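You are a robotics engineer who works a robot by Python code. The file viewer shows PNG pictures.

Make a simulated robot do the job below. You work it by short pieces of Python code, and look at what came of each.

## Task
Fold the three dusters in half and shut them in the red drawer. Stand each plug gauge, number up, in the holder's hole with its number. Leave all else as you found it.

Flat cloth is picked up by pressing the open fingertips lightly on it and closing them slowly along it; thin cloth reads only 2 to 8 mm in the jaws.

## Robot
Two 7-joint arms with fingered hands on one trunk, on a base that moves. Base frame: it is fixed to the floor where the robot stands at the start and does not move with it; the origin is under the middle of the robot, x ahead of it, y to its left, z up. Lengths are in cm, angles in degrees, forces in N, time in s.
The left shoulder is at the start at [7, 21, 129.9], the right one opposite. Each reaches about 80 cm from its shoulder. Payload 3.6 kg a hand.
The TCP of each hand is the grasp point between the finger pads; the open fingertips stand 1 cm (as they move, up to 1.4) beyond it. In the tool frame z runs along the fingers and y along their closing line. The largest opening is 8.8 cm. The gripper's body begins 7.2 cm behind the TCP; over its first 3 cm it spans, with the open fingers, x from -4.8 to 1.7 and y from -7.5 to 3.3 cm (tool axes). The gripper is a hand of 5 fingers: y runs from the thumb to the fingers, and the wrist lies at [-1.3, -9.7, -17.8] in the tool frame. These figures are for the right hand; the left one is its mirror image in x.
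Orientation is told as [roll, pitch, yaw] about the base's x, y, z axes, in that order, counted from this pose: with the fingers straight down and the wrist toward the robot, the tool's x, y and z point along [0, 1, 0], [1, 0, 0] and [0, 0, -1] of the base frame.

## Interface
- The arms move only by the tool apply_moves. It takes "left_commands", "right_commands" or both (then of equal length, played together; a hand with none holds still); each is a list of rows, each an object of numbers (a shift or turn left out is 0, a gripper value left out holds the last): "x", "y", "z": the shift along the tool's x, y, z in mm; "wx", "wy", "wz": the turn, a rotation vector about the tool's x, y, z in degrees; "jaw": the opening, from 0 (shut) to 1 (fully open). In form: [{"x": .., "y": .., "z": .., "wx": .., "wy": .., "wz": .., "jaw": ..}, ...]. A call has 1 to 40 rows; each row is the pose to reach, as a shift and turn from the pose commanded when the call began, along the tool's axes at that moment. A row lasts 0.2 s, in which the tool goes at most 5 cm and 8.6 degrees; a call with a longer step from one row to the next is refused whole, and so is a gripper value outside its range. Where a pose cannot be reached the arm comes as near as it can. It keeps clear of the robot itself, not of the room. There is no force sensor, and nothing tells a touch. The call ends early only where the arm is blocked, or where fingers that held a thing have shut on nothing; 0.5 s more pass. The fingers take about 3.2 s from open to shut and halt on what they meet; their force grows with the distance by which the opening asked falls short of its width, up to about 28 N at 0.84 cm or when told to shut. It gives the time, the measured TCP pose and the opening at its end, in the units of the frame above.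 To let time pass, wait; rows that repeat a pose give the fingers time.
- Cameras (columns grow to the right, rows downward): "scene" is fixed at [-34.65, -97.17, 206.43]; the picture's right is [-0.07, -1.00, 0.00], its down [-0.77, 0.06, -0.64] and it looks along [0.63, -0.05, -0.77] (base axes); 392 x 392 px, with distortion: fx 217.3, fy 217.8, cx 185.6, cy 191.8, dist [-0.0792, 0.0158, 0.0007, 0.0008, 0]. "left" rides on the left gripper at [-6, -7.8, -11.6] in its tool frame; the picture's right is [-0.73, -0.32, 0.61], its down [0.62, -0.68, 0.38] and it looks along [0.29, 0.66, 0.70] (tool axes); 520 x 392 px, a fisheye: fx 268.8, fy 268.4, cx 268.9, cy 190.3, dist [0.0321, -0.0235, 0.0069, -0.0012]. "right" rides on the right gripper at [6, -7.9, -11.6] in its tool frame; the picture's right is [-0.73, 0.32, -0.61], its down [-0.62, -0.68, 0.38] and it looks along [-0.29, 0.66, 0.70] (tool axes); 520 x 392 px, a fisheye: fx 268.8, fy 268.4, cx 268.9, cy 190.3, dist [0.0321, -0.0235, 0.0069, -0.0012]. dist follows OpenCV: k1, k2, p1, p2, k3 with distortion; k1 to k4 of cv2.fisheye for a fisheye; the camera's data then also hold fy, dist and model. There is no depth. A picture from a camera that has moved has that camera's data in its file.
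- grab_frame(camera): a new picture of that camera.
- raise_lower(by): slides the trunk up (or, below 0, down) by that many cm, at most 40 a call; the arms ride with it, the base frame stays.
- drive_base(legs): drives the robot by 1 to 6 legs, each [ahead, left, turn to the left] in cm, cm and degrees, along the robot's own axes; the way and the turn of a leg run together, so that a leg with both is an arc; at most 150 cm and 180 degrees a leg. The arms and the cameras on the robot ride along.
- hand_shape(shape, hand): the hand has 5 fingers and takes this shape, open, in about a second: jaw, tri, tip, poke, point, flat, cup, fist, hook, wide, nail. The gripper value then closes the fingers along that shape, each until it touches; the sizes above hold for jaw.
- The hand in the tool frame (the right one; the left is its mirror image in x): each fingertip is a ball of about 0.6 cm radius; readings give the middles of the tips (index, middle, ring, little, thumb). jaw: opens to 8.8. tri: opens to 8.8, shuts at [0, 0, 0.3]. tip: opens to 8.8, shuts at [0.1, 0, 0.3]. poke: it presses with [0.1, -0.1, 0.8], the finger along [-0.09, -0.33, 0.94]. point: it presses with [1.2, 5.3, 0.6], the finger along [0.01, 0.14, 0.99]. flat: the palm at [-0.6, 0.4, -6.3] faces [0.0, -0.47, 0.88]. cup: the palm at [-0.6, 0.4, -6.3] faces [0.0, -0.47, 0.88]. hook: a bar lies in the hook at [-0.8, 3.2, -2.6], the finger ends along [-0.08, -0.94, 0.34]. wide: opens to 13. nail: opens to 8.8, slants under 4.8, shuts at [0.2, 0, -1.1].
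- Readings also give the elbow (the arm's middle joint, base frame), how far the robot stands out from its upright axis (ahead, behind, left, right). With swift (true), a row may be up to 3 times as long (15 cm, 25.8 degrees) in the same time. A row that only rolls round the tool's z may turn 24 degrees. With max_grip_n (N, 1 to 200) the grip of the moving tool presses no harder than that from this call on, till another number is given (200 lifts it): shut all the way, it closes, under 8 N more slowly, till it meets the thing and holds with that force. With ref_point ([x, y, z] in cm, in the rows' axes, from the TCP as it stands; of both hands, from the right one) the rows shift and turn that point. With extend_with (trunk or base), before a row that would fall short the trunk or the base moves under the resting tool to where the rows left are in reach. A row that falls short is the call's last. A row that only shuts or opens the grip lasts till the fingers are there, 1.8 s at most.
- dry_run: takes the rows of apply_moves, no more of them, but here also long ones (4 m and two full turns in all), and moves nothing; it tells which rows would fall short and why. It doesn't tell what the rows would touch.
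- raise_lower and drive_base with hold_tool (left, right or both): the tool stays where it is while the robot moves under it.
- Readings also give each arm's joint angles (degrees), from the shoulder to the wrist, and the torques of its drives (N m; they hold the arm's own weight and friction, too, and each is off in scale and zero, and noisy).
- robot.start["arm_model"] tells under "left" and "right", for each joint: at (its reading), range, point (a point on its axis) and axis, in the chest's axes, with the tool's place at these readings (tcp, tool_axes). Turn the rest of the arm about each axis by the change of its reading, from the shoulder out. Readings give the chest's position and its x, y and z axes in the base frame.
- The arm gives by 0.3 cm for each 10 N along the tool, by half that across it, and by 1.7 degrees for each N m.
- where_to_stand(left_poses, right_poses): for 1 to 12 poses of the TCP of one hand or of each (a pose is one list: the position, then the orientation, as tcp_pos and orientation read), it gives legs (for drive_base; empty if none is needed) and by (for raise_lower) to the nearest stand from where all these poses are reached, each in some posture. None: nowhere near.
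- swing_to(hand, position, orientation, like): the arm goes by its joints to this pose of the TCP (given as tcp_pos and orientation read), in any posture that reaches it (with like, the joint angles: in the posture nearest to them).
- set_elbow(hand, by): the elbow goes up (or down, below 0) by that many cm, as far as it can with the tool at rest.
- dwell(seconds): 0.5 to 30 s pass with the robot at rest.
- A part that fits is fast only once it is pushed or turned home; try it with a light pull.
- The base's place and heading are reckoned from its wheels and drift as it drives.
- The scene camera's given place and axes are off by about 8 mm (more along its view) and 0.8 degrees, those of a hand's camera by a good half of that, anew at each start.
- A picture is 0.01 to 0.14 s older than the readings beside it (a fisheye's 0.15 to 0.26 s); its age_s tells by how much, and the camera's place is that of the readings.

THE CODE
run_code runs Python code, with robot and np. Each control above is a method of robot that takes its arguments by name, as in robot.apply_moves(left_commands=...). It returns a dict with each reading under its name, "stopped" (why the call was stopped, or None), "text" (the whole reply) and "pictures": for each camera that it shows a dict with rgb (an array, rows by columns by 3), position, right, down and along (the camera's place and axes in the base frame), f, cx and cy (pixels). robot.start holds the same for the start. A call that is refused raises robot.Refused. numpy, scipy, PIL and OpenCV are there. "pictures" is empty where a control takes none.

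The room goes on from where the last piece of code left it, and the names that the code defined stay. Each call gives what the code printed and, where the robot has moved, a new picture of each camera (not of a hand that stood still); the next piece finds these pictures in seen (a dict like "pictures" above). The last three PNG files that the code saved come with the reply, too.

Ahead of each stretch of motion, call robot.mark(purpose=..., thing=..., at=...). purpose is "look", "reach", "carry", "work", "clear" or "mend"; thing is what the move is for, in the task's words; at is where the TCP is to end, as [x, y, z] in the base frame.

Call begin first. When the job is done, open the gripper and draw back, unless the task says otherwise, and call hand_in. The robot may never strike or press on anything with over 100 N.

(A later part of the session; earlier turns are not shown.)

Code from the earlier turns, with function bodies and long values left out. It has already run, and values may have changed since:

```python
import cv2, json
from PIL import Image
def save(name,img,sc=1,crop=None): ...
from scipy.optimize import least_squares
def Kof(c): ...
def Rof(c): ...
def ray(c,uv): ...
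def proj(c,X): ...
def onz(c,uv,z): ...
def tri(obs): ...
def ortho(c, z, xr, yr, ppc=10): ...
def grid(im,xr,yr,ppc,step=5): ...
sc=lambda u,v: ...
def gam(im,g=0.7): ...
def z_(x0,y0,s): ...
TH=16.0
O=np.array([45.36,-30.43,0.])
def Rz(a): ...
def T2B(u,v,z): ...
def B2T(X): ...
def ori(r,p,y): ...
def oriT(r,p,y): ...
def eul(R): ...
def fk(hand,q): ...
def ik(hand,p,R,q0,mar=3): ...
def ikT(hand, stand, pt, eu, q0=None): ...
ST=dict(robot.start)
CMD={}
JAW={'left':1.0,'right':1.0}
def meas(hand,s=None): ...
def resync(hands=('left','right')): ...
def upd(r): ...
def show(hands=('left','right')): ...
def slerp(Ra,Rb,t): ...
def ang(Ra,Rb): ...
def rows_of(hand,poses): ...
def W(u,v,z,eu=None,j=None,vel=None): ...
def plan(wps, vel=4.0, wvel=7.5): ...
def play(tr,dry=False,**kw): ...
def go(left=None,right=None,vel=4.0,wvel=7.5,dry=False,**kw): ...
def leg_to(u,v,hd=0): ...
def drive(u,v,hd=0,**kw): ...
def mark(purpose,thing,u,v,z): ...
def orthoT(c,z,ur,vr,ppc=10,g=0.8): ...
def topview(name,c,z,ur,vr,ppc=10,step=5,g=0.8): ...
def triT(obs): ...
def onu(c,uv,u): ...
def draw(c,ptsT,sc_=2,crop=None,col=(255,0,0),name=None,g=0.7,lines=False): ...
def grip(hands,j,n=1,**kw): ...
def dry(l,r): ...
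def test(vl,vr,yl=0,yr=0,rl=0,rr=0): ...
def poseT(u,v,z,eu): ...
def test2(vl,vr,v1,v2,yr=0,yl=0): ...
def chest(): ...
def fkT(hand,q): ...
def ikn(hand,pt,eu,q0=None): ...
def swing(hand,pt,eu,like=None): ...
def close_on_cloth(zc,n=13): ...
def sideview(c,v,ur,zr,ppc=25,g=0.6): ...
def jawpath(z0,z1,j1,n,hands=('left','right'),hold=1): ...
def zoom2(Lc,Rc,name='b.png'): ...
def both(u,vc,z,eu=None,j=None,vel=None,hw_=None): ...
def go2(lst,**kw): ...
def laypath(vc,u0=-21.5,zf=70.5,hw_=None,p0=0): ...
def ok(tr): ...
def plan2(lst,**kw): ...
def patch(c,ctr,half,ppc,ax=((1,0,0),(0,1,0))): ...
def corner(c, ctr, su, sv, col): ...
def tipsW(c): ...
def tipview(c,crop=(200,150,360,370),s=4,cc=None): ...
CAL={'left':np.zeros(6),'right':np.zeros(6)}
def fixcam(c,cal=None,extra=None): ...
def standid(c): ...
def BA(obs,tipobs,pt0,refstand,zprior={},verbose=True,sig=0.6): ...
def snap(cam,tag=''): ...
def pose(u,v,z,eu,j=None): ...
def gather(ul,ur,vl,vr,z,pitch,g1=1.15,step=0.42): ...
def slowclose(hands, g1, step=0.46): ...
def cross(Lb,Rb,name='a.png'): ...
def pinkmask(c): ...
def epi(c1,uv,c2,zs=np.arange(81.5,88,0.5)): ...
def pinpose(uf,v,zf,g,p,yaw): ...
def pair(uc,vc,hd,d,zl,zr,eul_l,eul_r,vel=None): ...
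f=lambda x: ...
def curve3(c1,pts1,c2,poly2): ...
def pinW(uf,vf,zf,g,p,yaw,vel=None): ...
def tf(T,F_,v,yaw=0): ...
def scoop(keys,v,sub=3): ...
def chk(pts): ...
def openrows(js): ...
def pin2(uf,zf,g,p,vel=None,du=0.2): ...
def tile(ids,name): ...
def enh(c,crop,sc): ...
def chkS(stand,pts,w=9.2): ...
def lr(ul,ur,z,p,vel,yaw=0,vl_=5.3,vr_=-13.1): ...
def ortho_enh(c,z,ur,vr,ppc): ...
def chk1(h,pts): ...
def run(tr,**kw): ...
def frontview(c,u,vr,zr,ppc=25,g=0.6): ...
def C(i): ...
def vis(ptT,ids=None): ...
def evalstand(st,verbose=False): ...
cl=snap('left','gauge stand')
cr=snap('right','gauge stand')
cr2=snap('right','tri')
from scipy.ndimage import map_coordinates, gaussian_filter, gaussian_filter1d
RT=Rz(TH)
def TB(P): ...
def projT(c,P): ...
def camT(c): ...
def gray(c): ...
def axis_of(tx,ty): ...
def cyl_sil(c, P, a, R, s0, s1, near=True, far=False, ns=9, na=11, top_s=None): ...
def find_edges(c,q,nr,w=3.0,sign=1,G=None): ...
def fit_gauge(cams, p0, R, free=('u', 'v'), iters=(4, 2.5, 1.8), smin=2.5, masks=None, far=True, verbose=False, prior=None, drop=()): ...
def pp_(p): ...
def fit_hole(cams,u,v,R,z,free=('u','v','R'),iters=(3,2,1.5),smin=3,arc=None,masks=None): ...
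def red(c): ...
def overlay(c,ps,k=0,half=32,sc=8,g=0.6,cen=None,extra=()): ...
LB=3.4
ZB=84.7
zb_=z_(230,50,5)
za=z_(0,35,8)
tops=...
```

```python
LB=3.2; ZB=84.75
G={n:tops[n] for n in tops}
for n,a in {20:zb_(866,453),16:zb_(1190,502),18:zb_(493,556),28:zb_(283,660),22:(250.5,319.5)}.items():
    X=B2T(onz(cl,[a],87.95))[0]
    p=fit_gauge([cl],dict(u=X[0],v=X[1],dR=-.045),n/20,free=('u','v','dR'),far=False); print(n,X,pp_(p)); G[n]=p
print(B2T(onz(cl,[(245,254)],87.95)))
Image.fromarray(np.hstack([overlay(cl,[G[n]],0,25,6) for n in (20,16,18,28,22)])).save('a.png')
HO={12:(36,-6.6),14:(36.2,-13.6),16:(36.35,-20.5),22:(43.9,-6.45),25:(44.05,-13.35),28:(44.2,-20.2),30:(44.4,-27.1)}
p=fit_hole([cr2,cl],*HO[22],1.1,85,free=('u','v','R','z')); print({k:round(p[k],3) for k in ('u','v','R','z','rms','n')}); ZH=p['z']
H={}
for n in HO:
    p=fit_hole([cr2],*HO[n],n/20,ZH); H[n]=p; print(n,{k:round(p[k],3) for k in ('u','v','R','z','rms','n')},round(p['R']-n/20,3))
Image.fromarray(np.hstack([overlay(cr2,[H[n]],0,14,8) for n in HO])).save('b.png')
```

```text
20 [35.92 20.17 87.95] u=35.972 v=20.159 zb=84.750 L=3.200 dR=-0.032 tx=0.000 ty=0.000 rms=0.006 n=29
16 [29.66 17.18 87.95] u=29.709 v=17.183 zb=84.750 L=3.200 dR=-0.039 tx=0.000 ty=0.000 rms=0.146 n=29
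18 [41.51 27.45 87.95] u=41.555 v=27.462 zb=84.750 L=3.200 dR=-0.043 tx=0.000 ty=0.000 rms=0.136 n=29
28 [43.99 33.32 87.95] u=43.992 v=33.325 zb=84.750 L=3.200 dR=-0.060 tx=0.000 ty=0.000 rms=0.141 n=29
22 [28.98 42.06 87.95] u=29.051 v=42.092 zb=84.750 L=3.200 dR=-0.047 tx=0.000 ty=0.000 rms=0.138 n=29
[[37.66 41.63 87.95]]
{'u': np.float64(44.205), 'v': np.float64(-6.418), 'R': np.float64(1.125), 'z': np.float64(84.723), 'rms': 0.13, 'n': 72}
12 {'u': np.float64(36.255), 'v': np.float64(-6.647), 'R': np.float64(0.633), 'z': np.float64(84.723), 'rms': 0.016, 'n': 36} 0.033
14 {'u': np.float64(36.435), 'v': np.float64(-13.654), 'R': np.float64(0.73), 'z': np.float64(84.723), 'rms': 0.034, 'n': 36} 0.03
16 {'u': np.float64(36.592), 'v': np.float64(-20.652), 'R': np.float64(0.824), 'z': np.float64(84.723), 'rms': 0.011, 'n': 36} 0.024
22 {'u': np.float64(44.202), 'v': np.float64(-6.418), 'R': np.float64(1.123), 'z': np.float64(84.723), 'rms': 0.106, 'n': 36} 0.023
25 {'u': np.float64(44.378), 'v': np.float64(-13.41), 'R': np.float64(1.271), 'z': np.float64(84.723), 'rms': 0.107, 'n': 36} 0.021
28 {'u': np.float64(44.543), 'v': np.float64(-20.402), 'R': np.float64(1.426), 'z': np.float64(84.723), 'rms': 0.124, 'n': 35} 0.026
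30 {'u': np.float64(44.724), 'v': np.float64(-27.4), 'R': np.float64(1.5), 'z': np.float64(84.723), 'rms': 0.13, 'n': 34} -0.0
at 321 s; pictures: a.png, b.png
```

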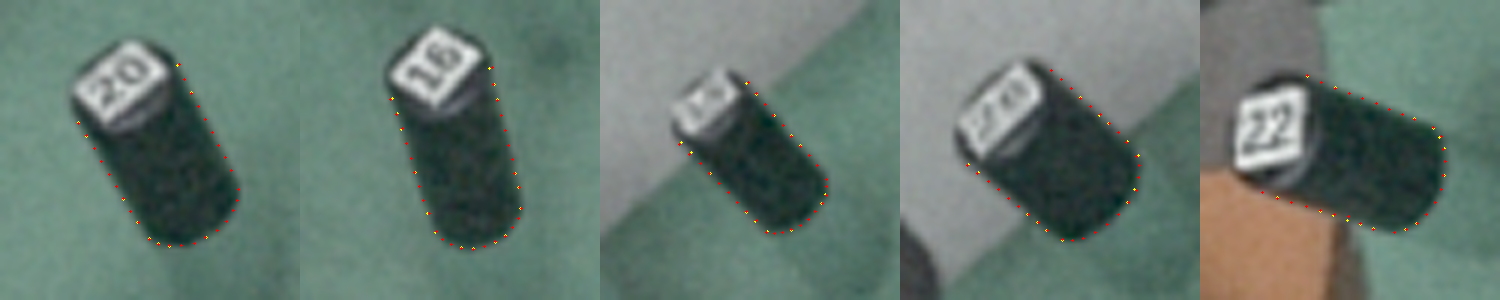

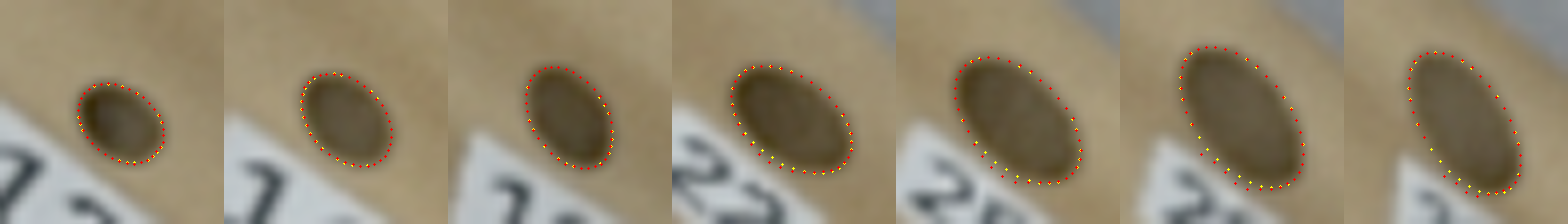

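```python
def toolplane(c,x,yr=(-8,8),zr=(-10,7),ppc=30,g=0.55):
    p,R=c['tcp']; ys=yr[0]+np.arange(int((yr[1]-yr[0])*ppc))/ppc; zs=zr[0]+np.arange(int((zr[1]-zr[0])*ppc))/ppc
    Y,Z=np.meshgrid(ys,zs); X=np.stack([np.full(Y.size,x),Y.ravel(),Z.ravel()],1)@R.T+p
    uv=proj(c,X).astype(np.float32); im=gam(cv2.remap(c['rgb'],uv[:,0].reshape(Y.shape),uv[:,1].reshape(Y.shape),cv2.INTER_CUBIC),g)
    for y in range(yr[0],yr[1]+1):
        for z in range(zr[0],zr[1]+1): cv2.circle(im,(int((y-yr[0])*ppc),int((z-zr[0])*ppc)),1,(255,0,0),-1)
        cv2.putText(im,str(y),(int((y-yr[0])*ppc)-6,12),0,0.4,(255,255,0),1)
    for z in range(zr[0],zr[1]+1): cv2.putText(im,str(z),(0,int((z-zr[0])*ppc)+4),0,0.4,(255,255,0),1)
    return im
Image.fromarray(np.hstack([toolplane(c,0.9,zr=(-10,3)) for c in (cr2,C(45),C(132))])).save('a.png')
save('b.png',gam(cr2['rgb'],0.7),2)
print(ST['right_fingertips'],ST['right_finger_gap'])
```

```text
[[0.75, 4.96, 0.12], [-0.71, 4.88, 0.35], [-2.05, -0.63, -4.17], [-3.05, -0.75, -4.72], [0.04, -4.85, 0.15]] 8.19
at 321 s; pictures: a.png, b.png
```

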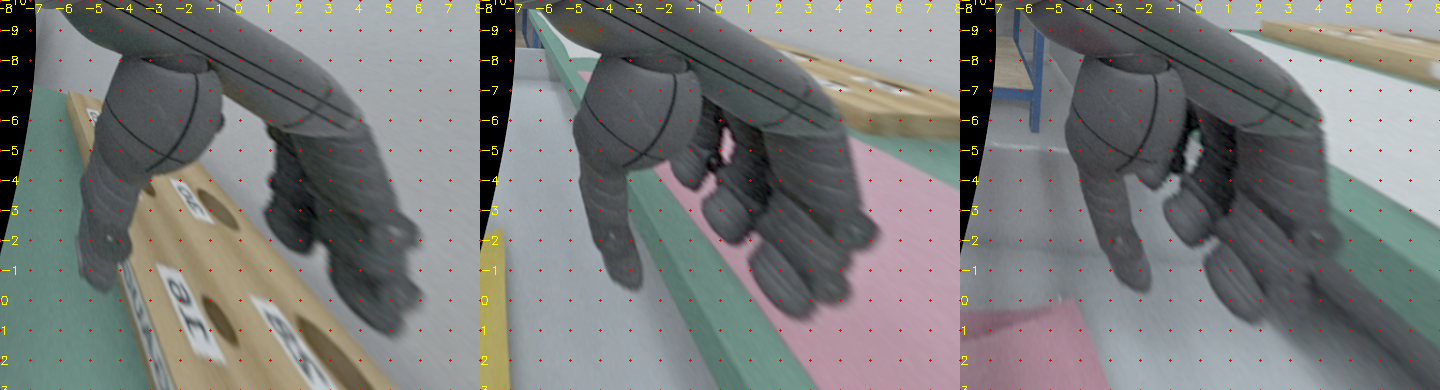

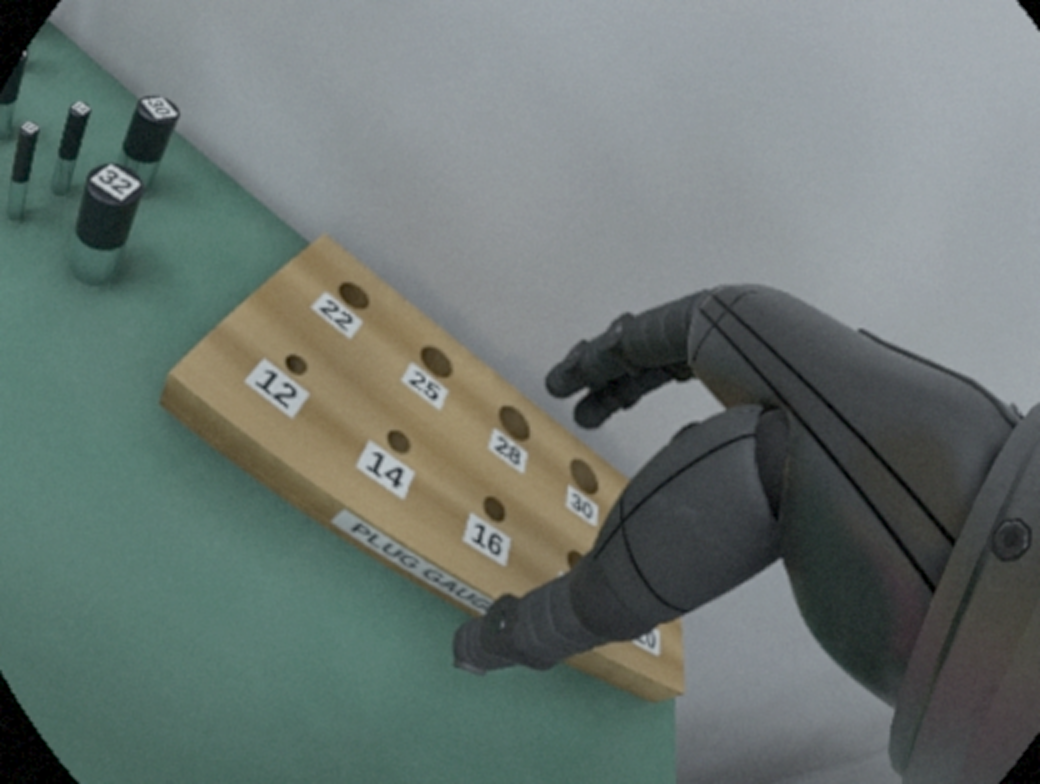

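```python
ZH=84.72; ZG=86.8
GA={n:(G[n]['u'],G[n]['v']) for n in G}; GA[25]=(37.7,41.66)
HO={n:(36.255+0.169*k,-6.647-7.002*k) for k,n in enumerate((12,14,16,18,20))}; HO.update({n:(44.202+0.172*k,-6.418-6.995*k) for k,n in enumerate((22,25,28,30,32))})
u,v=GA[32]; j=4.8/8.8
mark('reach','plug gauge 32',u,v,ZG)
run(plan({'right':[W(31,-3,95.5,(0,-6,-5),0.75),W(u-0.3,v-0.5,92.6,(0,0,-10),j,vel=3),W(u,v,90.4,(0,0,-10),j,vel=1.8)]}))
show(['right']); print(ST['right_fingertips'])
cr=snap('right','g32 hover'); cl=snap('left','g32 hover')
save('r.png',gam(cr['rgb'],0.6),3,(100,60,420,380))
p=fit_gauge([cr],dict(u=u,v=v,dR=-.03),1.6,free=('u','v','dR'),far=False); print(pp_(p))
Image.fromarray(overlay(cr,[p],0,45,8)).save('a.png')
```

```text
9 right hand would fall short: row 4, 5, 6, 7, 8, 9 (row 4: the arm would meet the robot's body; short by 2.9 cm and 2.0 degrees; another posture of the arm reaches the last pose; with extend_with the robot looks for a place from which the rows are in reach)
Traceback (most recent call last):
  File "code149", line 6, in <module>
    run(plan({'right':[W(31,-3,95.5,(0,-6,-5),0.75),W(u-0.3,v-0.5,92.6,(0,0,-10),j,vel=3),W(u,v,90.4,(0,0,-10),j,vel=1.8)]}))
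    ~~~^^^^^^^^^^^^^^^^^^^^^^^^^^^^^^^^^^^^^^^^^^^^^^^^^^^^^^^^^^^^^^^^^^^^^^^^^^^^^^^^^^^^^^^^^^^^^^^^^^^^^^^^^^^^^^^^^^^^^^
  File "code131", line 2, in run
    if not ok(tr): raise RuntimeError('dry run failed, nothing moved')
                   ^^^^^^^^^^^^^^^^^^^^^^^^^^^^^^^^^^^^^^^^^^^^^^^^^^^
RuntimeError: dry run failed, nothing moved
at 321 s; pictures: scene
```

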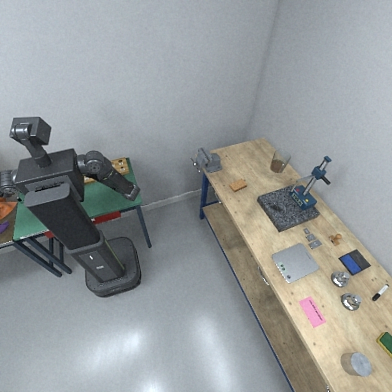

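```python
def dry(h,ps):
    t=robot.dry_run(**{h+'_commands':rows_of(h,[pose(*p[:3],(0,p[4] if len(p)>4 else 0,p[3])) for p in ps])})['text']; return t.split('\n')[0][:260]
print(ST['right_elbow'],B2T(ST['right_elbow']))
for yaw in (-10,10,25,40):
    print(yaw,dry('right',[(33,-8,94,yaw*0.5,-6),(u,v,92.5,yaw),(u,v,86.8,yaw)]))
for n in (30,20,16,14,12):
  for yaw in (15,35):
    print(n,yaw,dry('right',[(36,-8,94,yaw*0.5,-6),(*GA[n],93,yaw),(*GA[n],86.8,yaw)]))
```

```text
[50.9, -68.3, 102.3] [ -5.11 -37.93 102.3 ]
-10 right hand would fall short: row 2, 3 (row 2: the arm would meet the robot's body; short by 12.3 cm and 6.0 degrees; another posture of the arm reaches the last pose; with extend_with the robot looks for a place from which the rows are in reach)
10 right hand would fall short: row 2, 3 (row 2: the arm would meet the robot's body; short by 6.1 cm and 4.0 degrees; another posture of the arm reaches the last pose; with extend_with the robot looks for a place from which the rows are in reach)
25 every row is in reach
40 every row is in reach
30 15 every row is in reach
30 35 every row is in reach
20 15 right hand would fall short: row 2, 3 (row 2: the arm would meet the robot's body; short by 15.8 cm and 6.0 degrees; the last pose is in reach with the trunk moved by -5.0 cm; with extend_with the robot looks for a place from which the rows are in reach)
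20 35 every row is in reach
16 15 right hand would fall short: row 2, 3 (row 2: the arm would meet the robot's body; short by 15.0 cm and 6.0 degrees; another posture of the arm reaches the last pose; with extend_with the robot looks for a place from which the rows are in reach)
16 35 every row is in reach
14 15 right hand would fall short: row 2, 3 (row 2: the arm would meet the robot's body; short by 8.3 cm and 4.0 degrees; another posture of the arm reaches the last pose; with extend_with the robot looks for a place from which the rows are in reach)
14 35 every row is in reach
12 15 right hand would fall short: row 2, 3 (row 2: the arm would meet the robot's body; short by 9.9 cm and 5.0 degrees; another posture of the arm reaches the last pose; with extend_with the robot looks for a place from which the rows are in reach)
12 35 every row is in reach
at 321 s; pictures: scene
```

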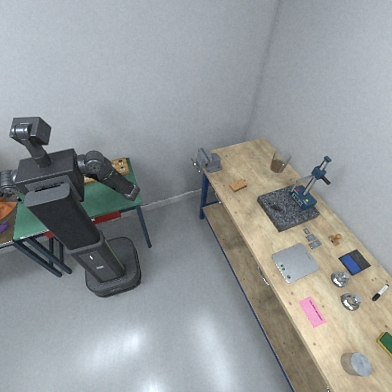

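```python
run(plan({'right':[W(32,-5,95,(0,-6,17),0.75),W(u-0.2,v-0.5,92.6,(0,0,35),j,vel=3),W(u,v,90.4,(0,0,35),j,vel=1.8)]}))
show(['right']); print(ST['right_fingertips'])
cr=snap('right','g32 hover'); cl=snap('left','g32 hover')
save('r.png',gam(cr['rgb'],0.6),3,(100,60,420,380))
p=fit_gauge([cr],dict(u=u,v=v,dR=-.03),1.6,free=('u','v','dR'),far=False); print(pp_(p))
Image.fromarray(overlay(cr,[p],0,45,8)).save('a.png')
```

```text
10 every row is in reach
right T [34.27  6.45 90.43] eul [-0.1  0.  34.9] err [-0.08 -0.    0.03] gap 4.8 q [28.8, 5.9, -61.0, 95.7, 10.8, -71.3, 29.4] tq [8.75, -3.26, 3.02, 4.69, -0.19, 0.46, 0.02]
base T [-10.07  -3.3 ] -1.0 chest z 130.03 t 324.3
[[0.62, 3.05, 0.45], [-0.83, 3.01, 0.33], [-2.12, -0.63, -4.68], [-2.98, -0.68, -5.16], [-0.06, -3.09, 0.21]]
u=34.285 v=6.371 zb=84.750 L=3.200 dR=-0.058 tx=0.000 ty=0.000 rms=0.317 n=29
at 324 s; pictures: scene, right, r.png, a.png
```

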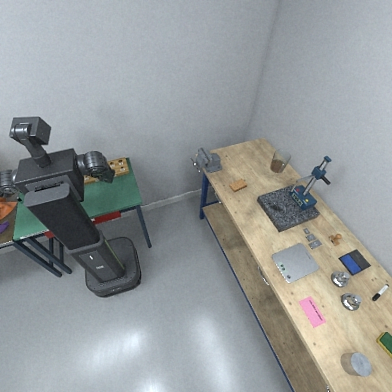

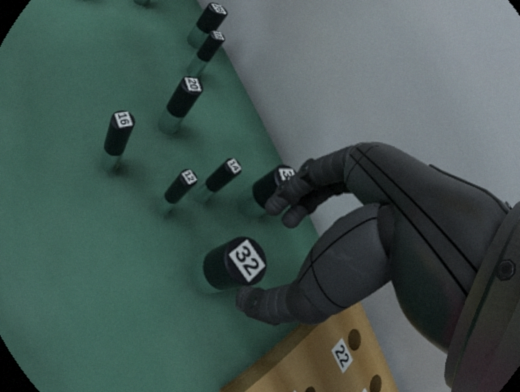

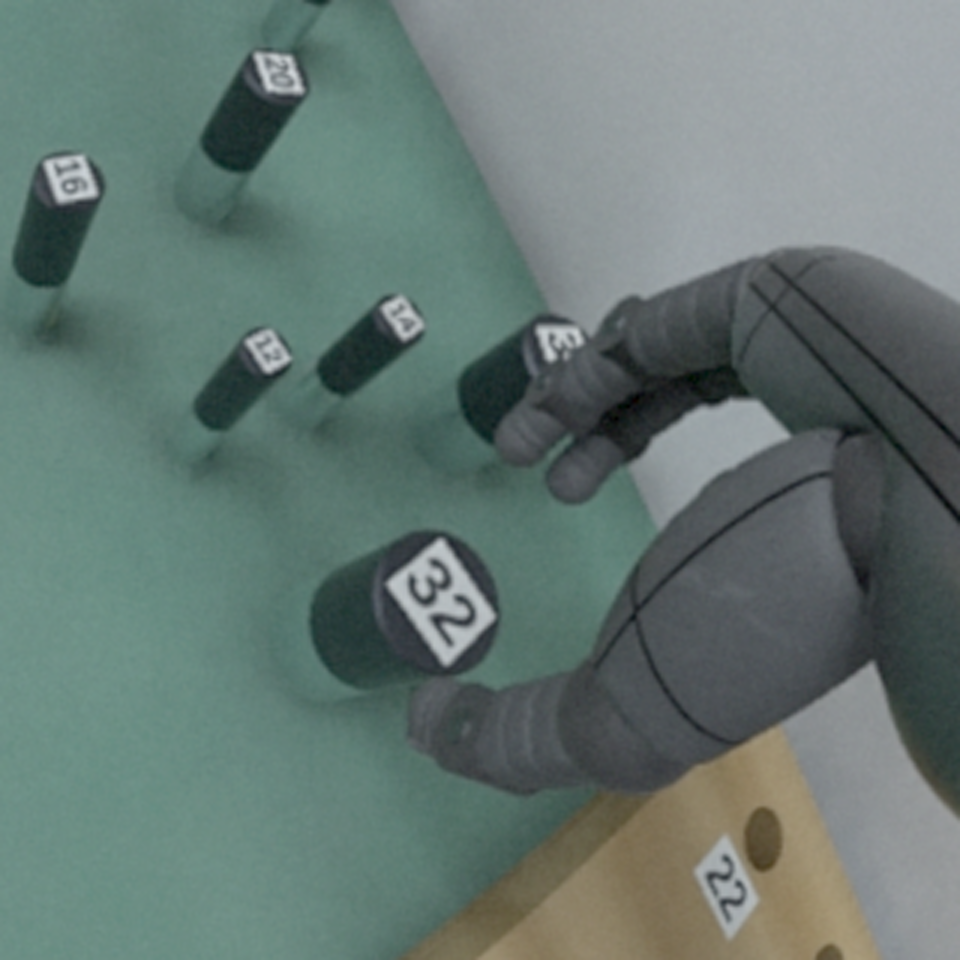

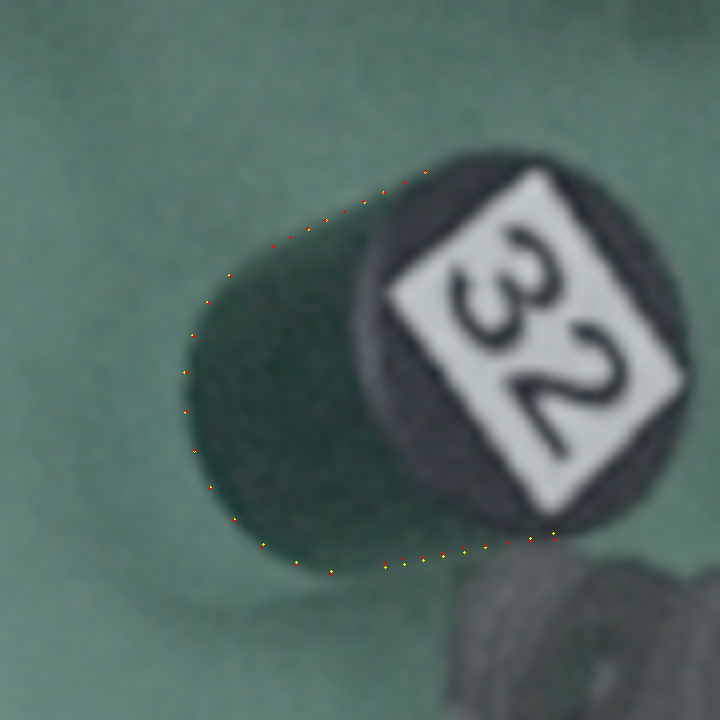

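```python
for n in (32,12,14,16,20,18,28):
    p=fit_gauge([cr],dict(u=GA[n][0],v=GA[n][1],dR=-.035),n/20,free=('u','v','dR'),far=n>=28); print(n,pp_(p),np.round([p['u']-GA[n][0],p['v']-GA[n][1]],3))
p=fit_hole([cr],*HO[22],1.13,ZH); print({k:round(p[k],3) for k in ('u','v','R','z','rms','n')},HO[22])
print(CAL); print(ST['text'])
print({k:v for k,v in cr.items() if k in('age_s','f','cx','cy','fy','dist')}, cr['raw'])
save('a.png',gam(cr['rgb'],0.6),8,(160,0,250,110))
```

```text
32 u=34.344 v=6.339 zb=84.750 L=3.200 dR=-0.015 tx=0.000 ty=0.000 rms=0.296 n=40 [-0.   -0.12]
12 u=32.732 v=12.496 zb=84.750 L=3.200 dR=-0.028 tx=0.000 ty=0.000 rms=0.122 n=29 [-0.03 -0.11]
14 u=36.503 v=12.674 zb=84.750 L=3.200 dR=-0.027 tx=0.000 ty=0.000 rms=0.126 n=29 [ 0.   -0.08]
16 u=29.605 v=17.112 zb=84.750 L=3.200 dR=-0.022 tx=0.000 ty=0.000 rms=0.146 n=29 [-0.1  -0.07]
20 u=35.880 v=20.148 zb=84.750 L=3.200 dR=-0.029 tx=0.000 ty=0.000 rms=0.145 n=29 [-0.09 -0.01]
18 u=41.420 v=27.459 zb=84.750 L=3.200 dR=-0.060 tx=0.000 ty=0.000 rms=0.107 n=28 [-0.14 -0.  ]
28 u=43.884 v=33.417 zb=84.750 L=3.200 dR=-0.036 tx=0.000 ty=0.000 rms=0.270 n=36 [-0.11  0.09]
{'u': np.float64(44.319), 'v': np.float64(-6.594), 'R': np.float64(1.153), 'z': 84.72, 'rms': 0.101, 'n': 36} (44.202, -6.418)
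{'left': array([-0.34, -0.14, -0.45,  0.3 , -0.01,  0.27]), 'right': array([ 0.38,  0.22,  0.08, -0.28, -0.38,  0.19]), 'scene': array([-0.61, -0.3 , -0.49,  0.52,  0.61, -0.93])}
clock: 324.3
left_tcp_pos: [61.79, 7.43, 97.06]
left_orientation: [0.1, -15.3, 15.2]
left_finger_gap: 2.78
left_shape: jaw
left_fingertips: [[-0.45, 2.05, 0.41], [0.98, 2.01, 0.24], [2.29, 1.98, -0.05], [3.44, 2.15, -1.09], [-0.04, -2.02, 0.22]]
left_joint angles: [19.4, 99.5, -72.8, 135.2, -25.4, -40.0, 112.9]
left_joint torques: [3.64, 8.27, 4.15, 1.57, -0.28, -0.26, 0.01]
left_elbow: [30.1, 15.3, 132.5]
right_tcp_pos: [76.52, -14.78, 90.43]
right_orientation: [-0.1, 0.0, 50.9]
right_finger_gap: 4.8
right_shape: tri
right_fingertips: [[0.62, 3.05, 0.45], [-0.83, 3.01, 0.33], [-2.12, -0.63, -4.68], [-2.98, -0.68, -5.16], [-0.06, -3.09, 0.21]]
right_joint angles: [28.8, 5.9, -61.0, 95.7, 10.8, -71.3, 29.4]
right_joint torques: [8.75, -3.26, 3.02, 4.69, -0.19, 0.46, 0.02]
right_elbow: [64.6, -51.4, 103.8]
right joints allow a turn about the tool's z of: [20.0, -120.0]
trunk travel left (down, up): [-83.6, 10.4]
robot x, y, heading: [36.59, -36.38, 15.0]
stands out: [50.0, 27.0, 59.0, 28.0]
chest position: [36.88, -36.25, 130.03]
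chest axes: [[0.9656, 0.2602, -0.0016], [-0.2602, 0.9656, -0.0016], [0.0012, 0.002, 1.0]]
{'f': 268.8, 'cx': 268.9, 'cy': 190.3, 'fy': 268.4, 'dist': array([ 0.03, -0.02,  0.01, -0.  ]), 'age_s': 0.215} (array([ 66.94, -17.07, 102.07]), array([[ 0.77,  0.05,  0.64],
       [-0.21, -0.92,  0.33],
       [ 0.61, -0.38, -0.7 ]]))
at 324 s; pictures: a.png
```

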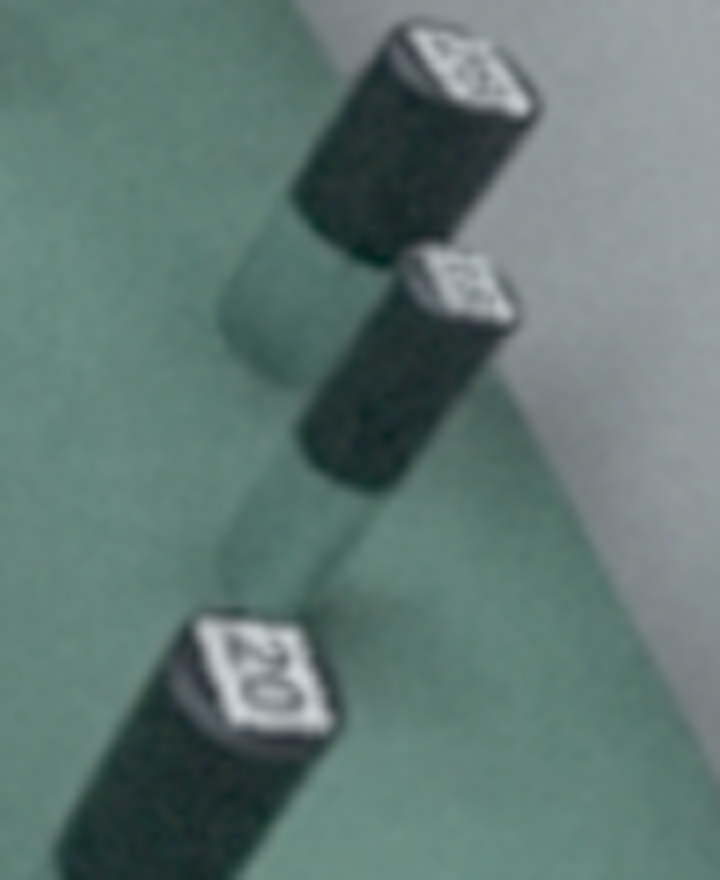

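```python
def shiftW(h,du=0,dv=0,dz=0,j=None,vel=None):
    return dict(p=CMD[h][0]+RT@np.array([du,dv,dz]),R=None,j=j,vel=vel)
def toT(c): return B2T_(c['tcp'][0]),RT.T@c['tcp'][1]
def B2T_(X): return (np.asarray(X,float)-O)@RT
run(plan({'right':[shiftW('right',0,-0.03,ZG-90.4,vel=1.3)]}))
c0=snap('right','g32 open')
grip('right',0.0,1,max_grip_n=20)
show(['right']); print(ST['right_fingertips'])
c1=snap('right','g32 closed'); cl=snap('left','g32 closed')
ims=[]
for c in (c0,c1):
    p=fit_gauge([c],dict(u=34.31,v=6.35,dR=-.02),1.6,free=('u','v'),far=True); print(pp_(p),toT(c)[0].round(2)); ims.append(overlay(c,[p],0,55,7))
Image.fromarray(np.hstack(ims)).save('a.png')
save('l.png',gam(cl['rgb'],0.6),6,(400,0,520,130))
```

```text
3 every row is in reach
right T [34.27  6.34 86.84] eul [-0.1  0.  34.9] err [-0.08 -0.09  0.04] gap 2.27 q [26.8, 5.9, -61.9, 90.5, 9.0, -65.1, 29.4] tq [8.25, -4.02, 2.67, 4.63, -0.02, 0.41, 0.04]
base T [-10.07  -3.3 ] -1.0 chest z 130.03 t 327.3
[[0.94, 1.65, 0.37], [-0.7, 1.77, 0.23], [-2.06, -0.65, -5.05], [-2.96, -0.58, -5.54], [0.05, -1.85, 0.17]]
u=34.241 v=6.373 zb=84.750 L=3.200 dR=-0.020 tx=0.000 ty=0.000 rms=0.305 n=39 [34.23  6.35 86.86]
u=34.342 v=6.383 zb=84.750 L=3.200 dR=-0.020 tx=0.000 ty=0.000 rms=0.258 n=28 [34.27  6.34 86.84]
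at 327 s; pictures: scene, right, a.png, l.png
```

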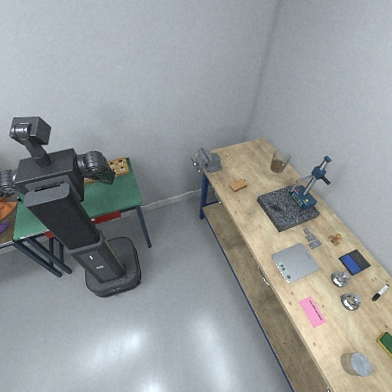

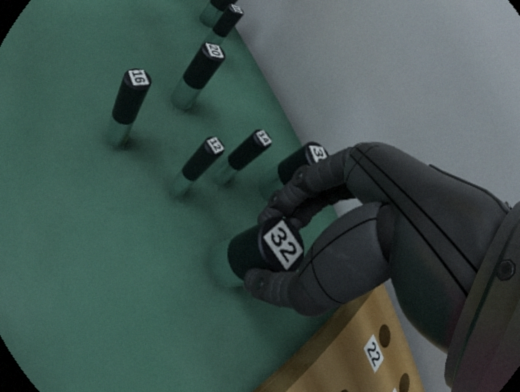

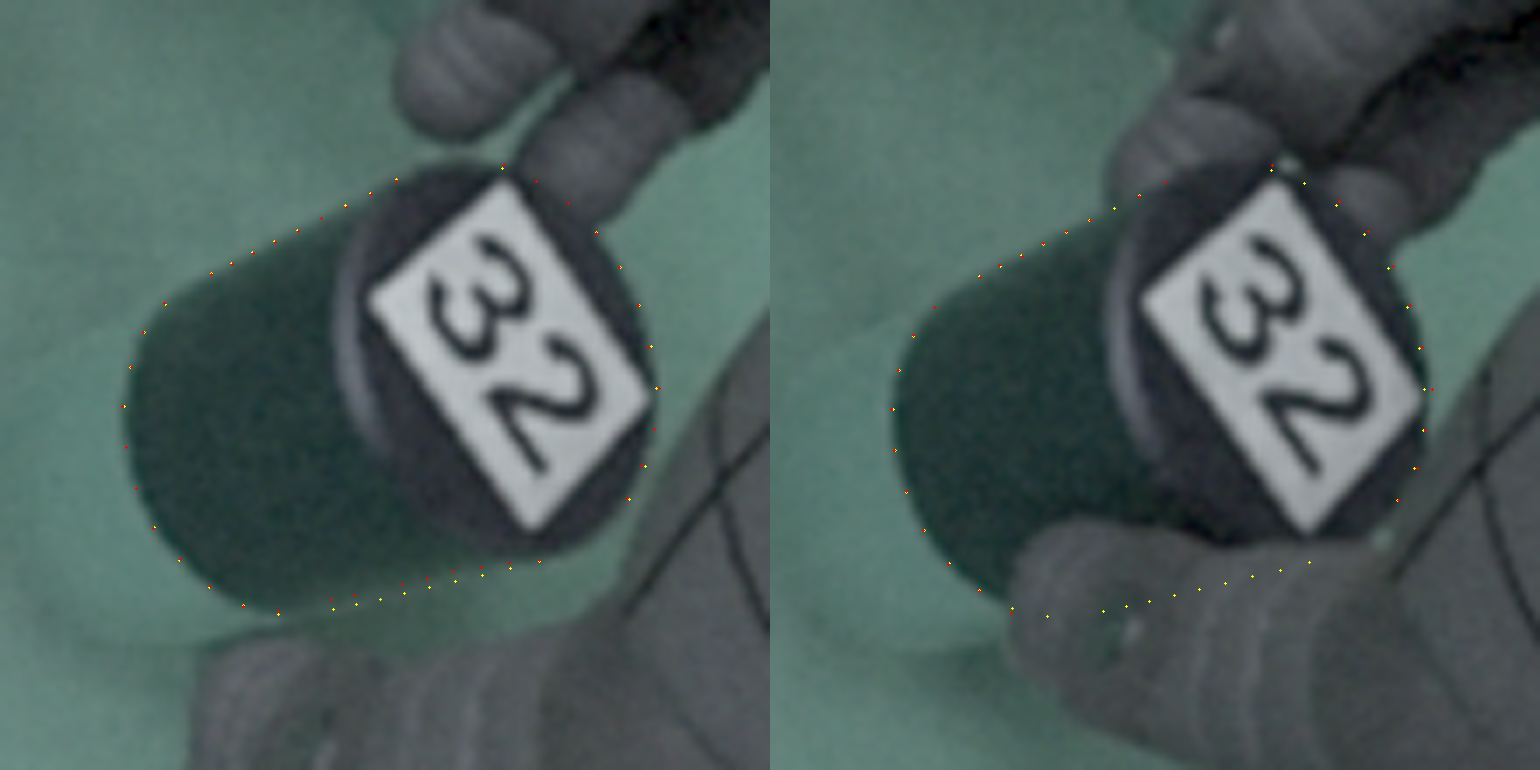

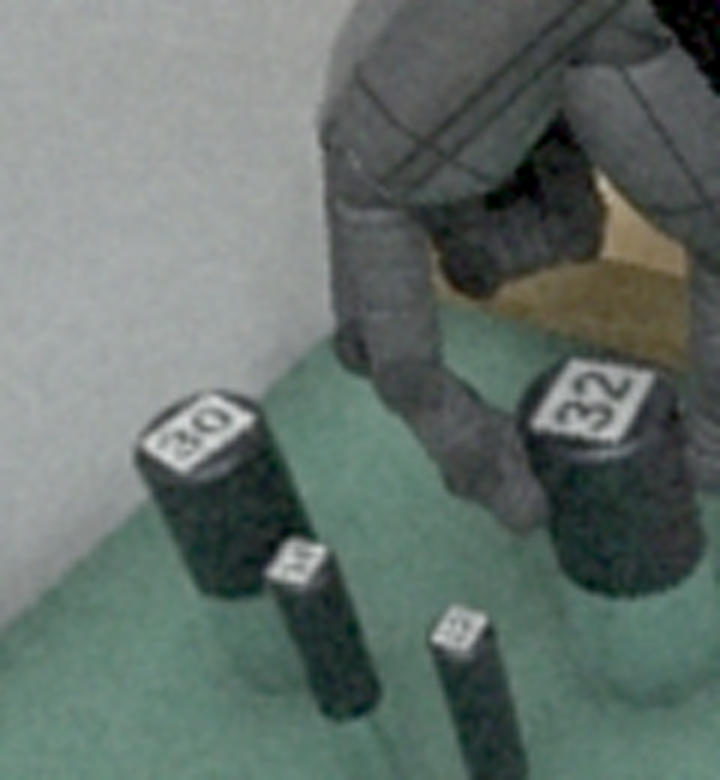

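```python
REF={32:(c0,c1)}
hu,hv=HO[32]
mark('carry','plug gauge 32',hu,hv,ZG+0.3)
path=[shiftW('right',0,0,2.2,vel=1.4),W(35.5,3,91.6,(0,0,29),vel=2.6),W(43.5,-31.5,91.6,(0,0,-41)),W(hu,hv,91.0,(0,0,-45),vel=2.0),W(hu,hv,90.2,(0,0,-45),vel=1)]
run(plan({'right':path}))
show(['right']); print(ST['right_fingertips'])
c2=snap('right','g32 over hole')
save('r.png',gam(c2['rgb'],0.6),2); save('a.png',gam(c2['rgb'],0.6),8,(190,190,320,320))
```

```text
17 every row is in reach
right T [ 44.84 -34.52  90.24] eul [  0.1  -0.1 -45. ] err [-0.05 -0.12  0.04] gap 2.14 q [49.9, 47.4, -73.6, 91.5, 24.8, -77.9, 96.2] tq [13.14, 3.86, 6.88, 1.92, -0.82, -0.02, 0.05]
base T [-10.07  -3.3 ] -1.0 chest z 130.11 t 331.7
[[0.74, 1.65, 0.28], [-0.8, 1.69, 0.27], [-2.11, -0.33, -5.56], [-3.09, -0.54, -5.87], [0.06, -2.02, 0.2]]
at 332 s; pictures: scene, right, r.png, a.png
```

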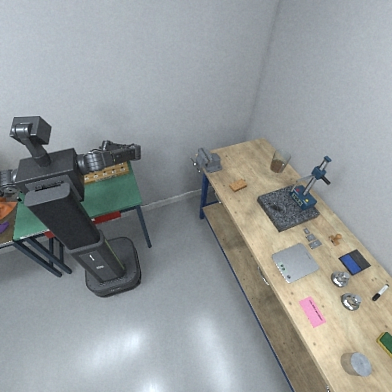

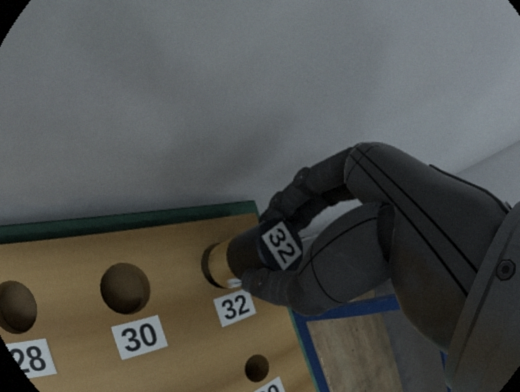

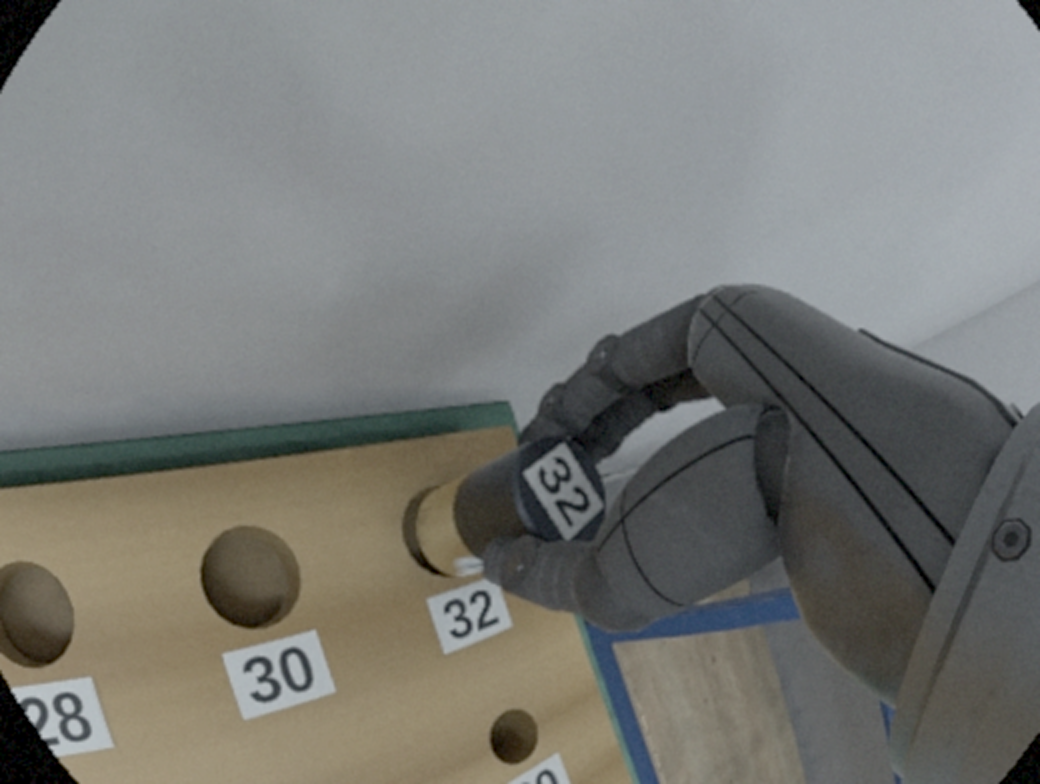

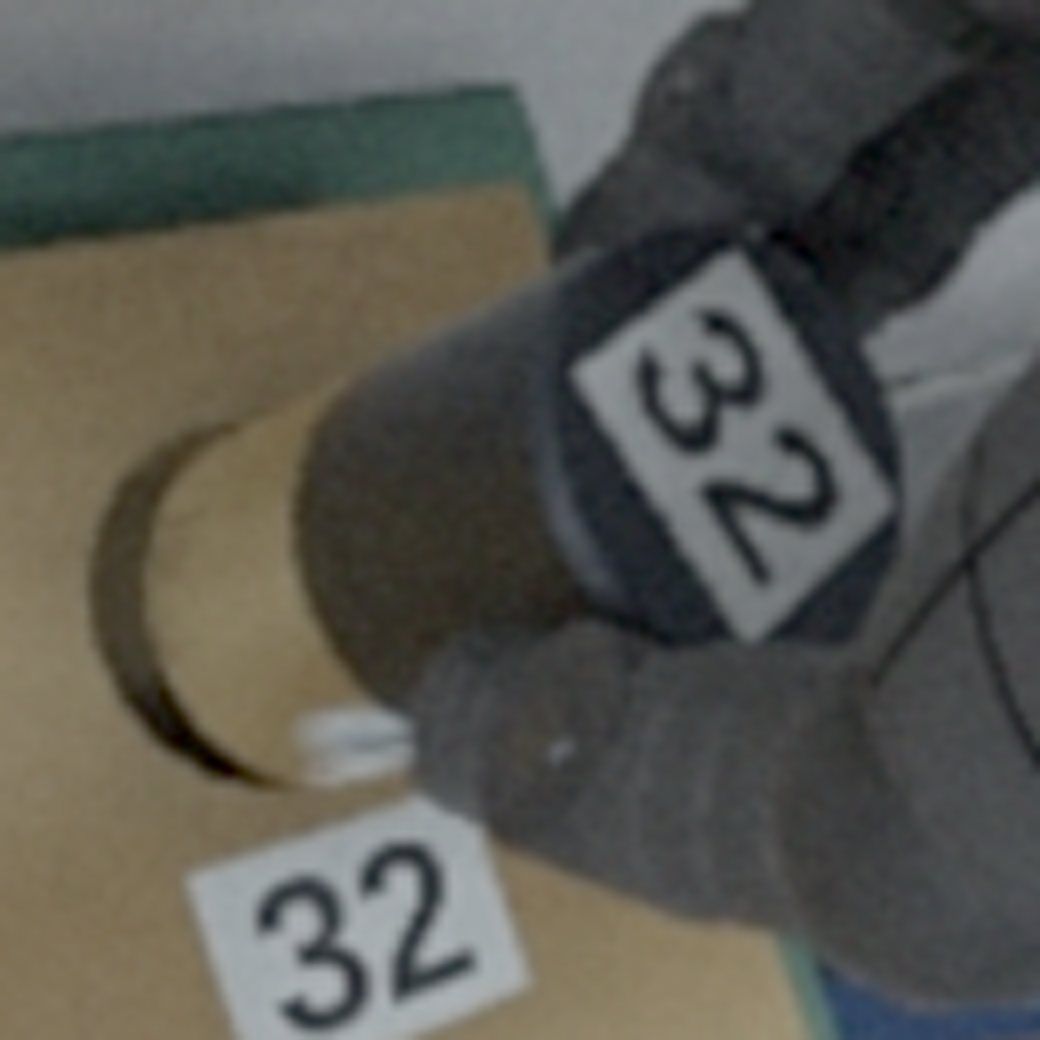

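```python
def fit_arc(c,u,v,R,z,sign,half=62,iters=(3,2,1.2),free=('u','v'),smin=2.0,mask=None,lo=None,hi=None):
    d=camT(c)[:2]-[u,v]; a0=np.degrees(np.arctan2(d[1],d[0])); th=np.radians(a0+np.arange(-half if lo is None else lo,(half if hi is None else hi)+1,4.0))
    p=dict(u=u,v=v,R=R,z=z)
    def sil(p):
        n=np.c_[np.cos(th),np.sin(th),0*th]; P=np.array([p['u'],p['v'],p['z']])+p['R']*n; q=projT(c,P)
        t2=projT(c,P+0.02*np.c_[-n[:,1],n[:,0],0*th])-q; t2/=np.linalg.norm(t2,axis=1)[:,None]; nr=np.c_[t2[:,1],-t2[:,0]]
        nr*=np.sign(((q-projT(c,[p['u'],p['v'],p['z']]))*nr).sum(1))[:,None]; return q,nr
    for w in iters:
        q,nr=sil(p); e,s=find_edges(c,q,nr,w,sign=sign,G=red(c)); m=s>smin
        def f(x):
            pp=dict(p); pp.update(zip(free,x)); q,nr=sil(pp); return (((e-q)*nr).sum(1)*np.minimum(s/10,1))[m]
        o=least_squares(f,[p[k] for k in free],loss='cauchy',f_scale=0.2); p.update(zip(free,o.x))
    p['rms']=float(np.median(np.abs(o.fun))*1.48); p['n']=len(o.fun); p['E']=[(e,m,s)]; p['sil']=[sil(p)]; return p
def ph(p): return ' '.join(f'{k}={p[k]:.3f}' for k in ('u','v','R','z','rms'))+f" n={p['n']}"
for n in (28,30,20):
    p=fit_hole([c2],*HO[n],n/20+.04,ZH); print(n,ph(p),np.round([p['u']-HO[n][0],p['v']-HO[n][1],p['R']-n/20],3))
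pH=fit_arc(c2,*HO[32],1.645,ZH,1,half=70); print('hole',ph(pH))
tz=toT(c2)[0]; zbot=81.95+tz[2]-toT(c1)[0][2]; print(tz,zbot,camT(c2))
pG=fit_arc(c2,tz[0],tz[1],1.6,zbot,-1); print('bottom',ph(pG))
pB=fit_gauge([c2],dict(u=tz[0],v=tz[1],zb=zbot+2.8,dR=-.02),1.6,free=('u','v'),far=True); print('black',pp_(pB))
Image.fromarray(overlay(c2,[pH,pG,pB],0,60,9)).save('a.png')
def inhand(c,P): p,R=toT(c); return (np.array(P)-p)@R
for c in (c0,c1):
    p=fit_gauge([c],dict(u=34.31,v=6.35,dR=-.02),1.6,free=('u','v'),far=True); print(inhand(c,[p['u'],p['v'],ZB]))
print(inhand(c2,[pB['u'],pB['v'],zbot+2.8]),inhand(c2,[pG['u'],pG['v'],zbot]))
```

```text
28 u=44.586 v=-20.353 R=1.473 z=84.720 rms=0.140 n=26 [0.04 0.06 0.07]
30 u=44.778 v=-27.428 R=1.567 z=84.720 rms=0.128 n=36 [ 0.06 -0.03  0.07]
20 u=36.888 v=-34.703 R=1.059 z=84.720 rms=0.125 n=36 [-0.04 -0.05  0.06]
hole u=44.977 v=-34.449 R=1.645 z=84.720 rms=0.144 n=36
[ 44.84 -34.52  90.24] 85.34999999999998 [ 43.99 -24.64 101.71]
bottom u=44.849 v=-34.614 R=1.600 z=85.350 rms=0.222 n=32
black u=44.787 v=-34.471 zb=88.150 L=3.200 dR=-0.020 tx=0.000 ty=0.000 rms=0.381 n=26
[0.01 0.03 2.11]
[-0.01  0.09  2.09]
[-0.01 -0.08  2.09] [-0.07  0.06  4.89]
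at 332 s; pictures: a.png
```

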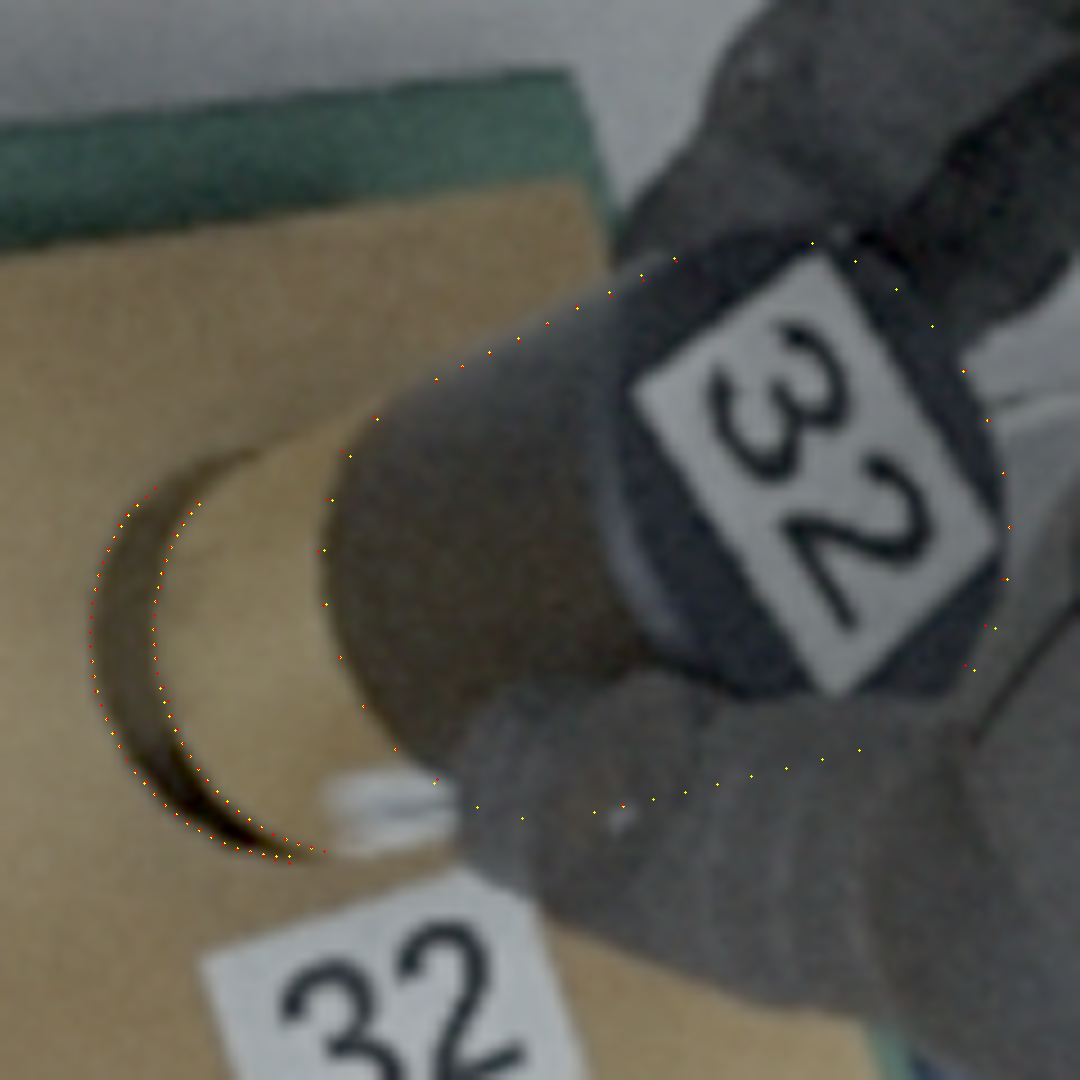

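```python
def measure_at_hole(c,n,zbot,dR=0.06,show_=None,g0=None,h0=None):
    tz=toT(c)[0]; h0=HO[n] if h0 is None else h0; g0=tz[:2] if g0 is None else g0
    pH=fit_arc(c,*h0,n/20+dR,ZH,1,half=70); pG=fit_arc(c,*g0,n/20,zbot,-1)
    d=np.array([pH['u']-pG['u'],pH['v']-pG['v']])
    print('hole',ph(pH),'| foot',ph(pG),'| corr',d.round(3),'| inhand',inhand(c,[pG['u'],pG['v'],zbot]).round(2))
    if show_: Image.fromarray(overlay(c,[pH,pG],0,40,12)).save(show_)
    return d,pH,pG
run(plan({'right':[shiftW('right',0.13,0.13,-0.35,vel=0.4)]}))
show(['right']); c3=snap('right','g32 rim')
zbot=81.95+toT(c3)[0][2]-toT(c1)[0][2]
d,pH,pG=measure_at_hole(c3,32,zbot,show_='a.png',h0=(44.98,-34.47))
for n in (28,30,20):
    p=fit_hole([c3],*HO[n],n/20+.04,ZH); print(n,ph(p),np.round([p['u']-HO[n][0],p['v']-HO[n][1],p['R']-n/20],3))
```

```text
1 every row is in reach
right T [ 44.92 -34.33  89.93] eul [  0.   -0.1 -45. ] err [-0.1  -0.06  0.08] gap 2.11 q [49.7, 46.8, -73.7, 90.8, 24.5, -77.7, 96.3] tq [12.67, 3.98, 6.67, 2.06, -0.88, 0.09, 0.1]
base T [-10.07  -3.3 ] -1.0 chest z 130.11 t 332.3
hole u=44.969 v=-34.355 R=1.660 z=84.720 rms=0.150 n=36 | foot u=44.902 v=-34.446 R=1.600 z=85.040 rms=0.133 n=32 | corr [0.07 0.09] | inhand [-0.09  0.06  4.89]
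28 u=44.602 v=-20.359 R=1.461 z=84.720 rms=0.136 n=27 [0.06 0.05 0.06]
30 u=44.792 v=-27.368 R=1.554 z=84.720 rms=0.146 n=36 [0.07 0.04 0.05]
20 u=36.966 v=-34.571 R=1.049 z=84.720 rms=0.141 n=36 [0.04 0.08 0.05]
at 332 s; pictures: scene, right, a.png
```

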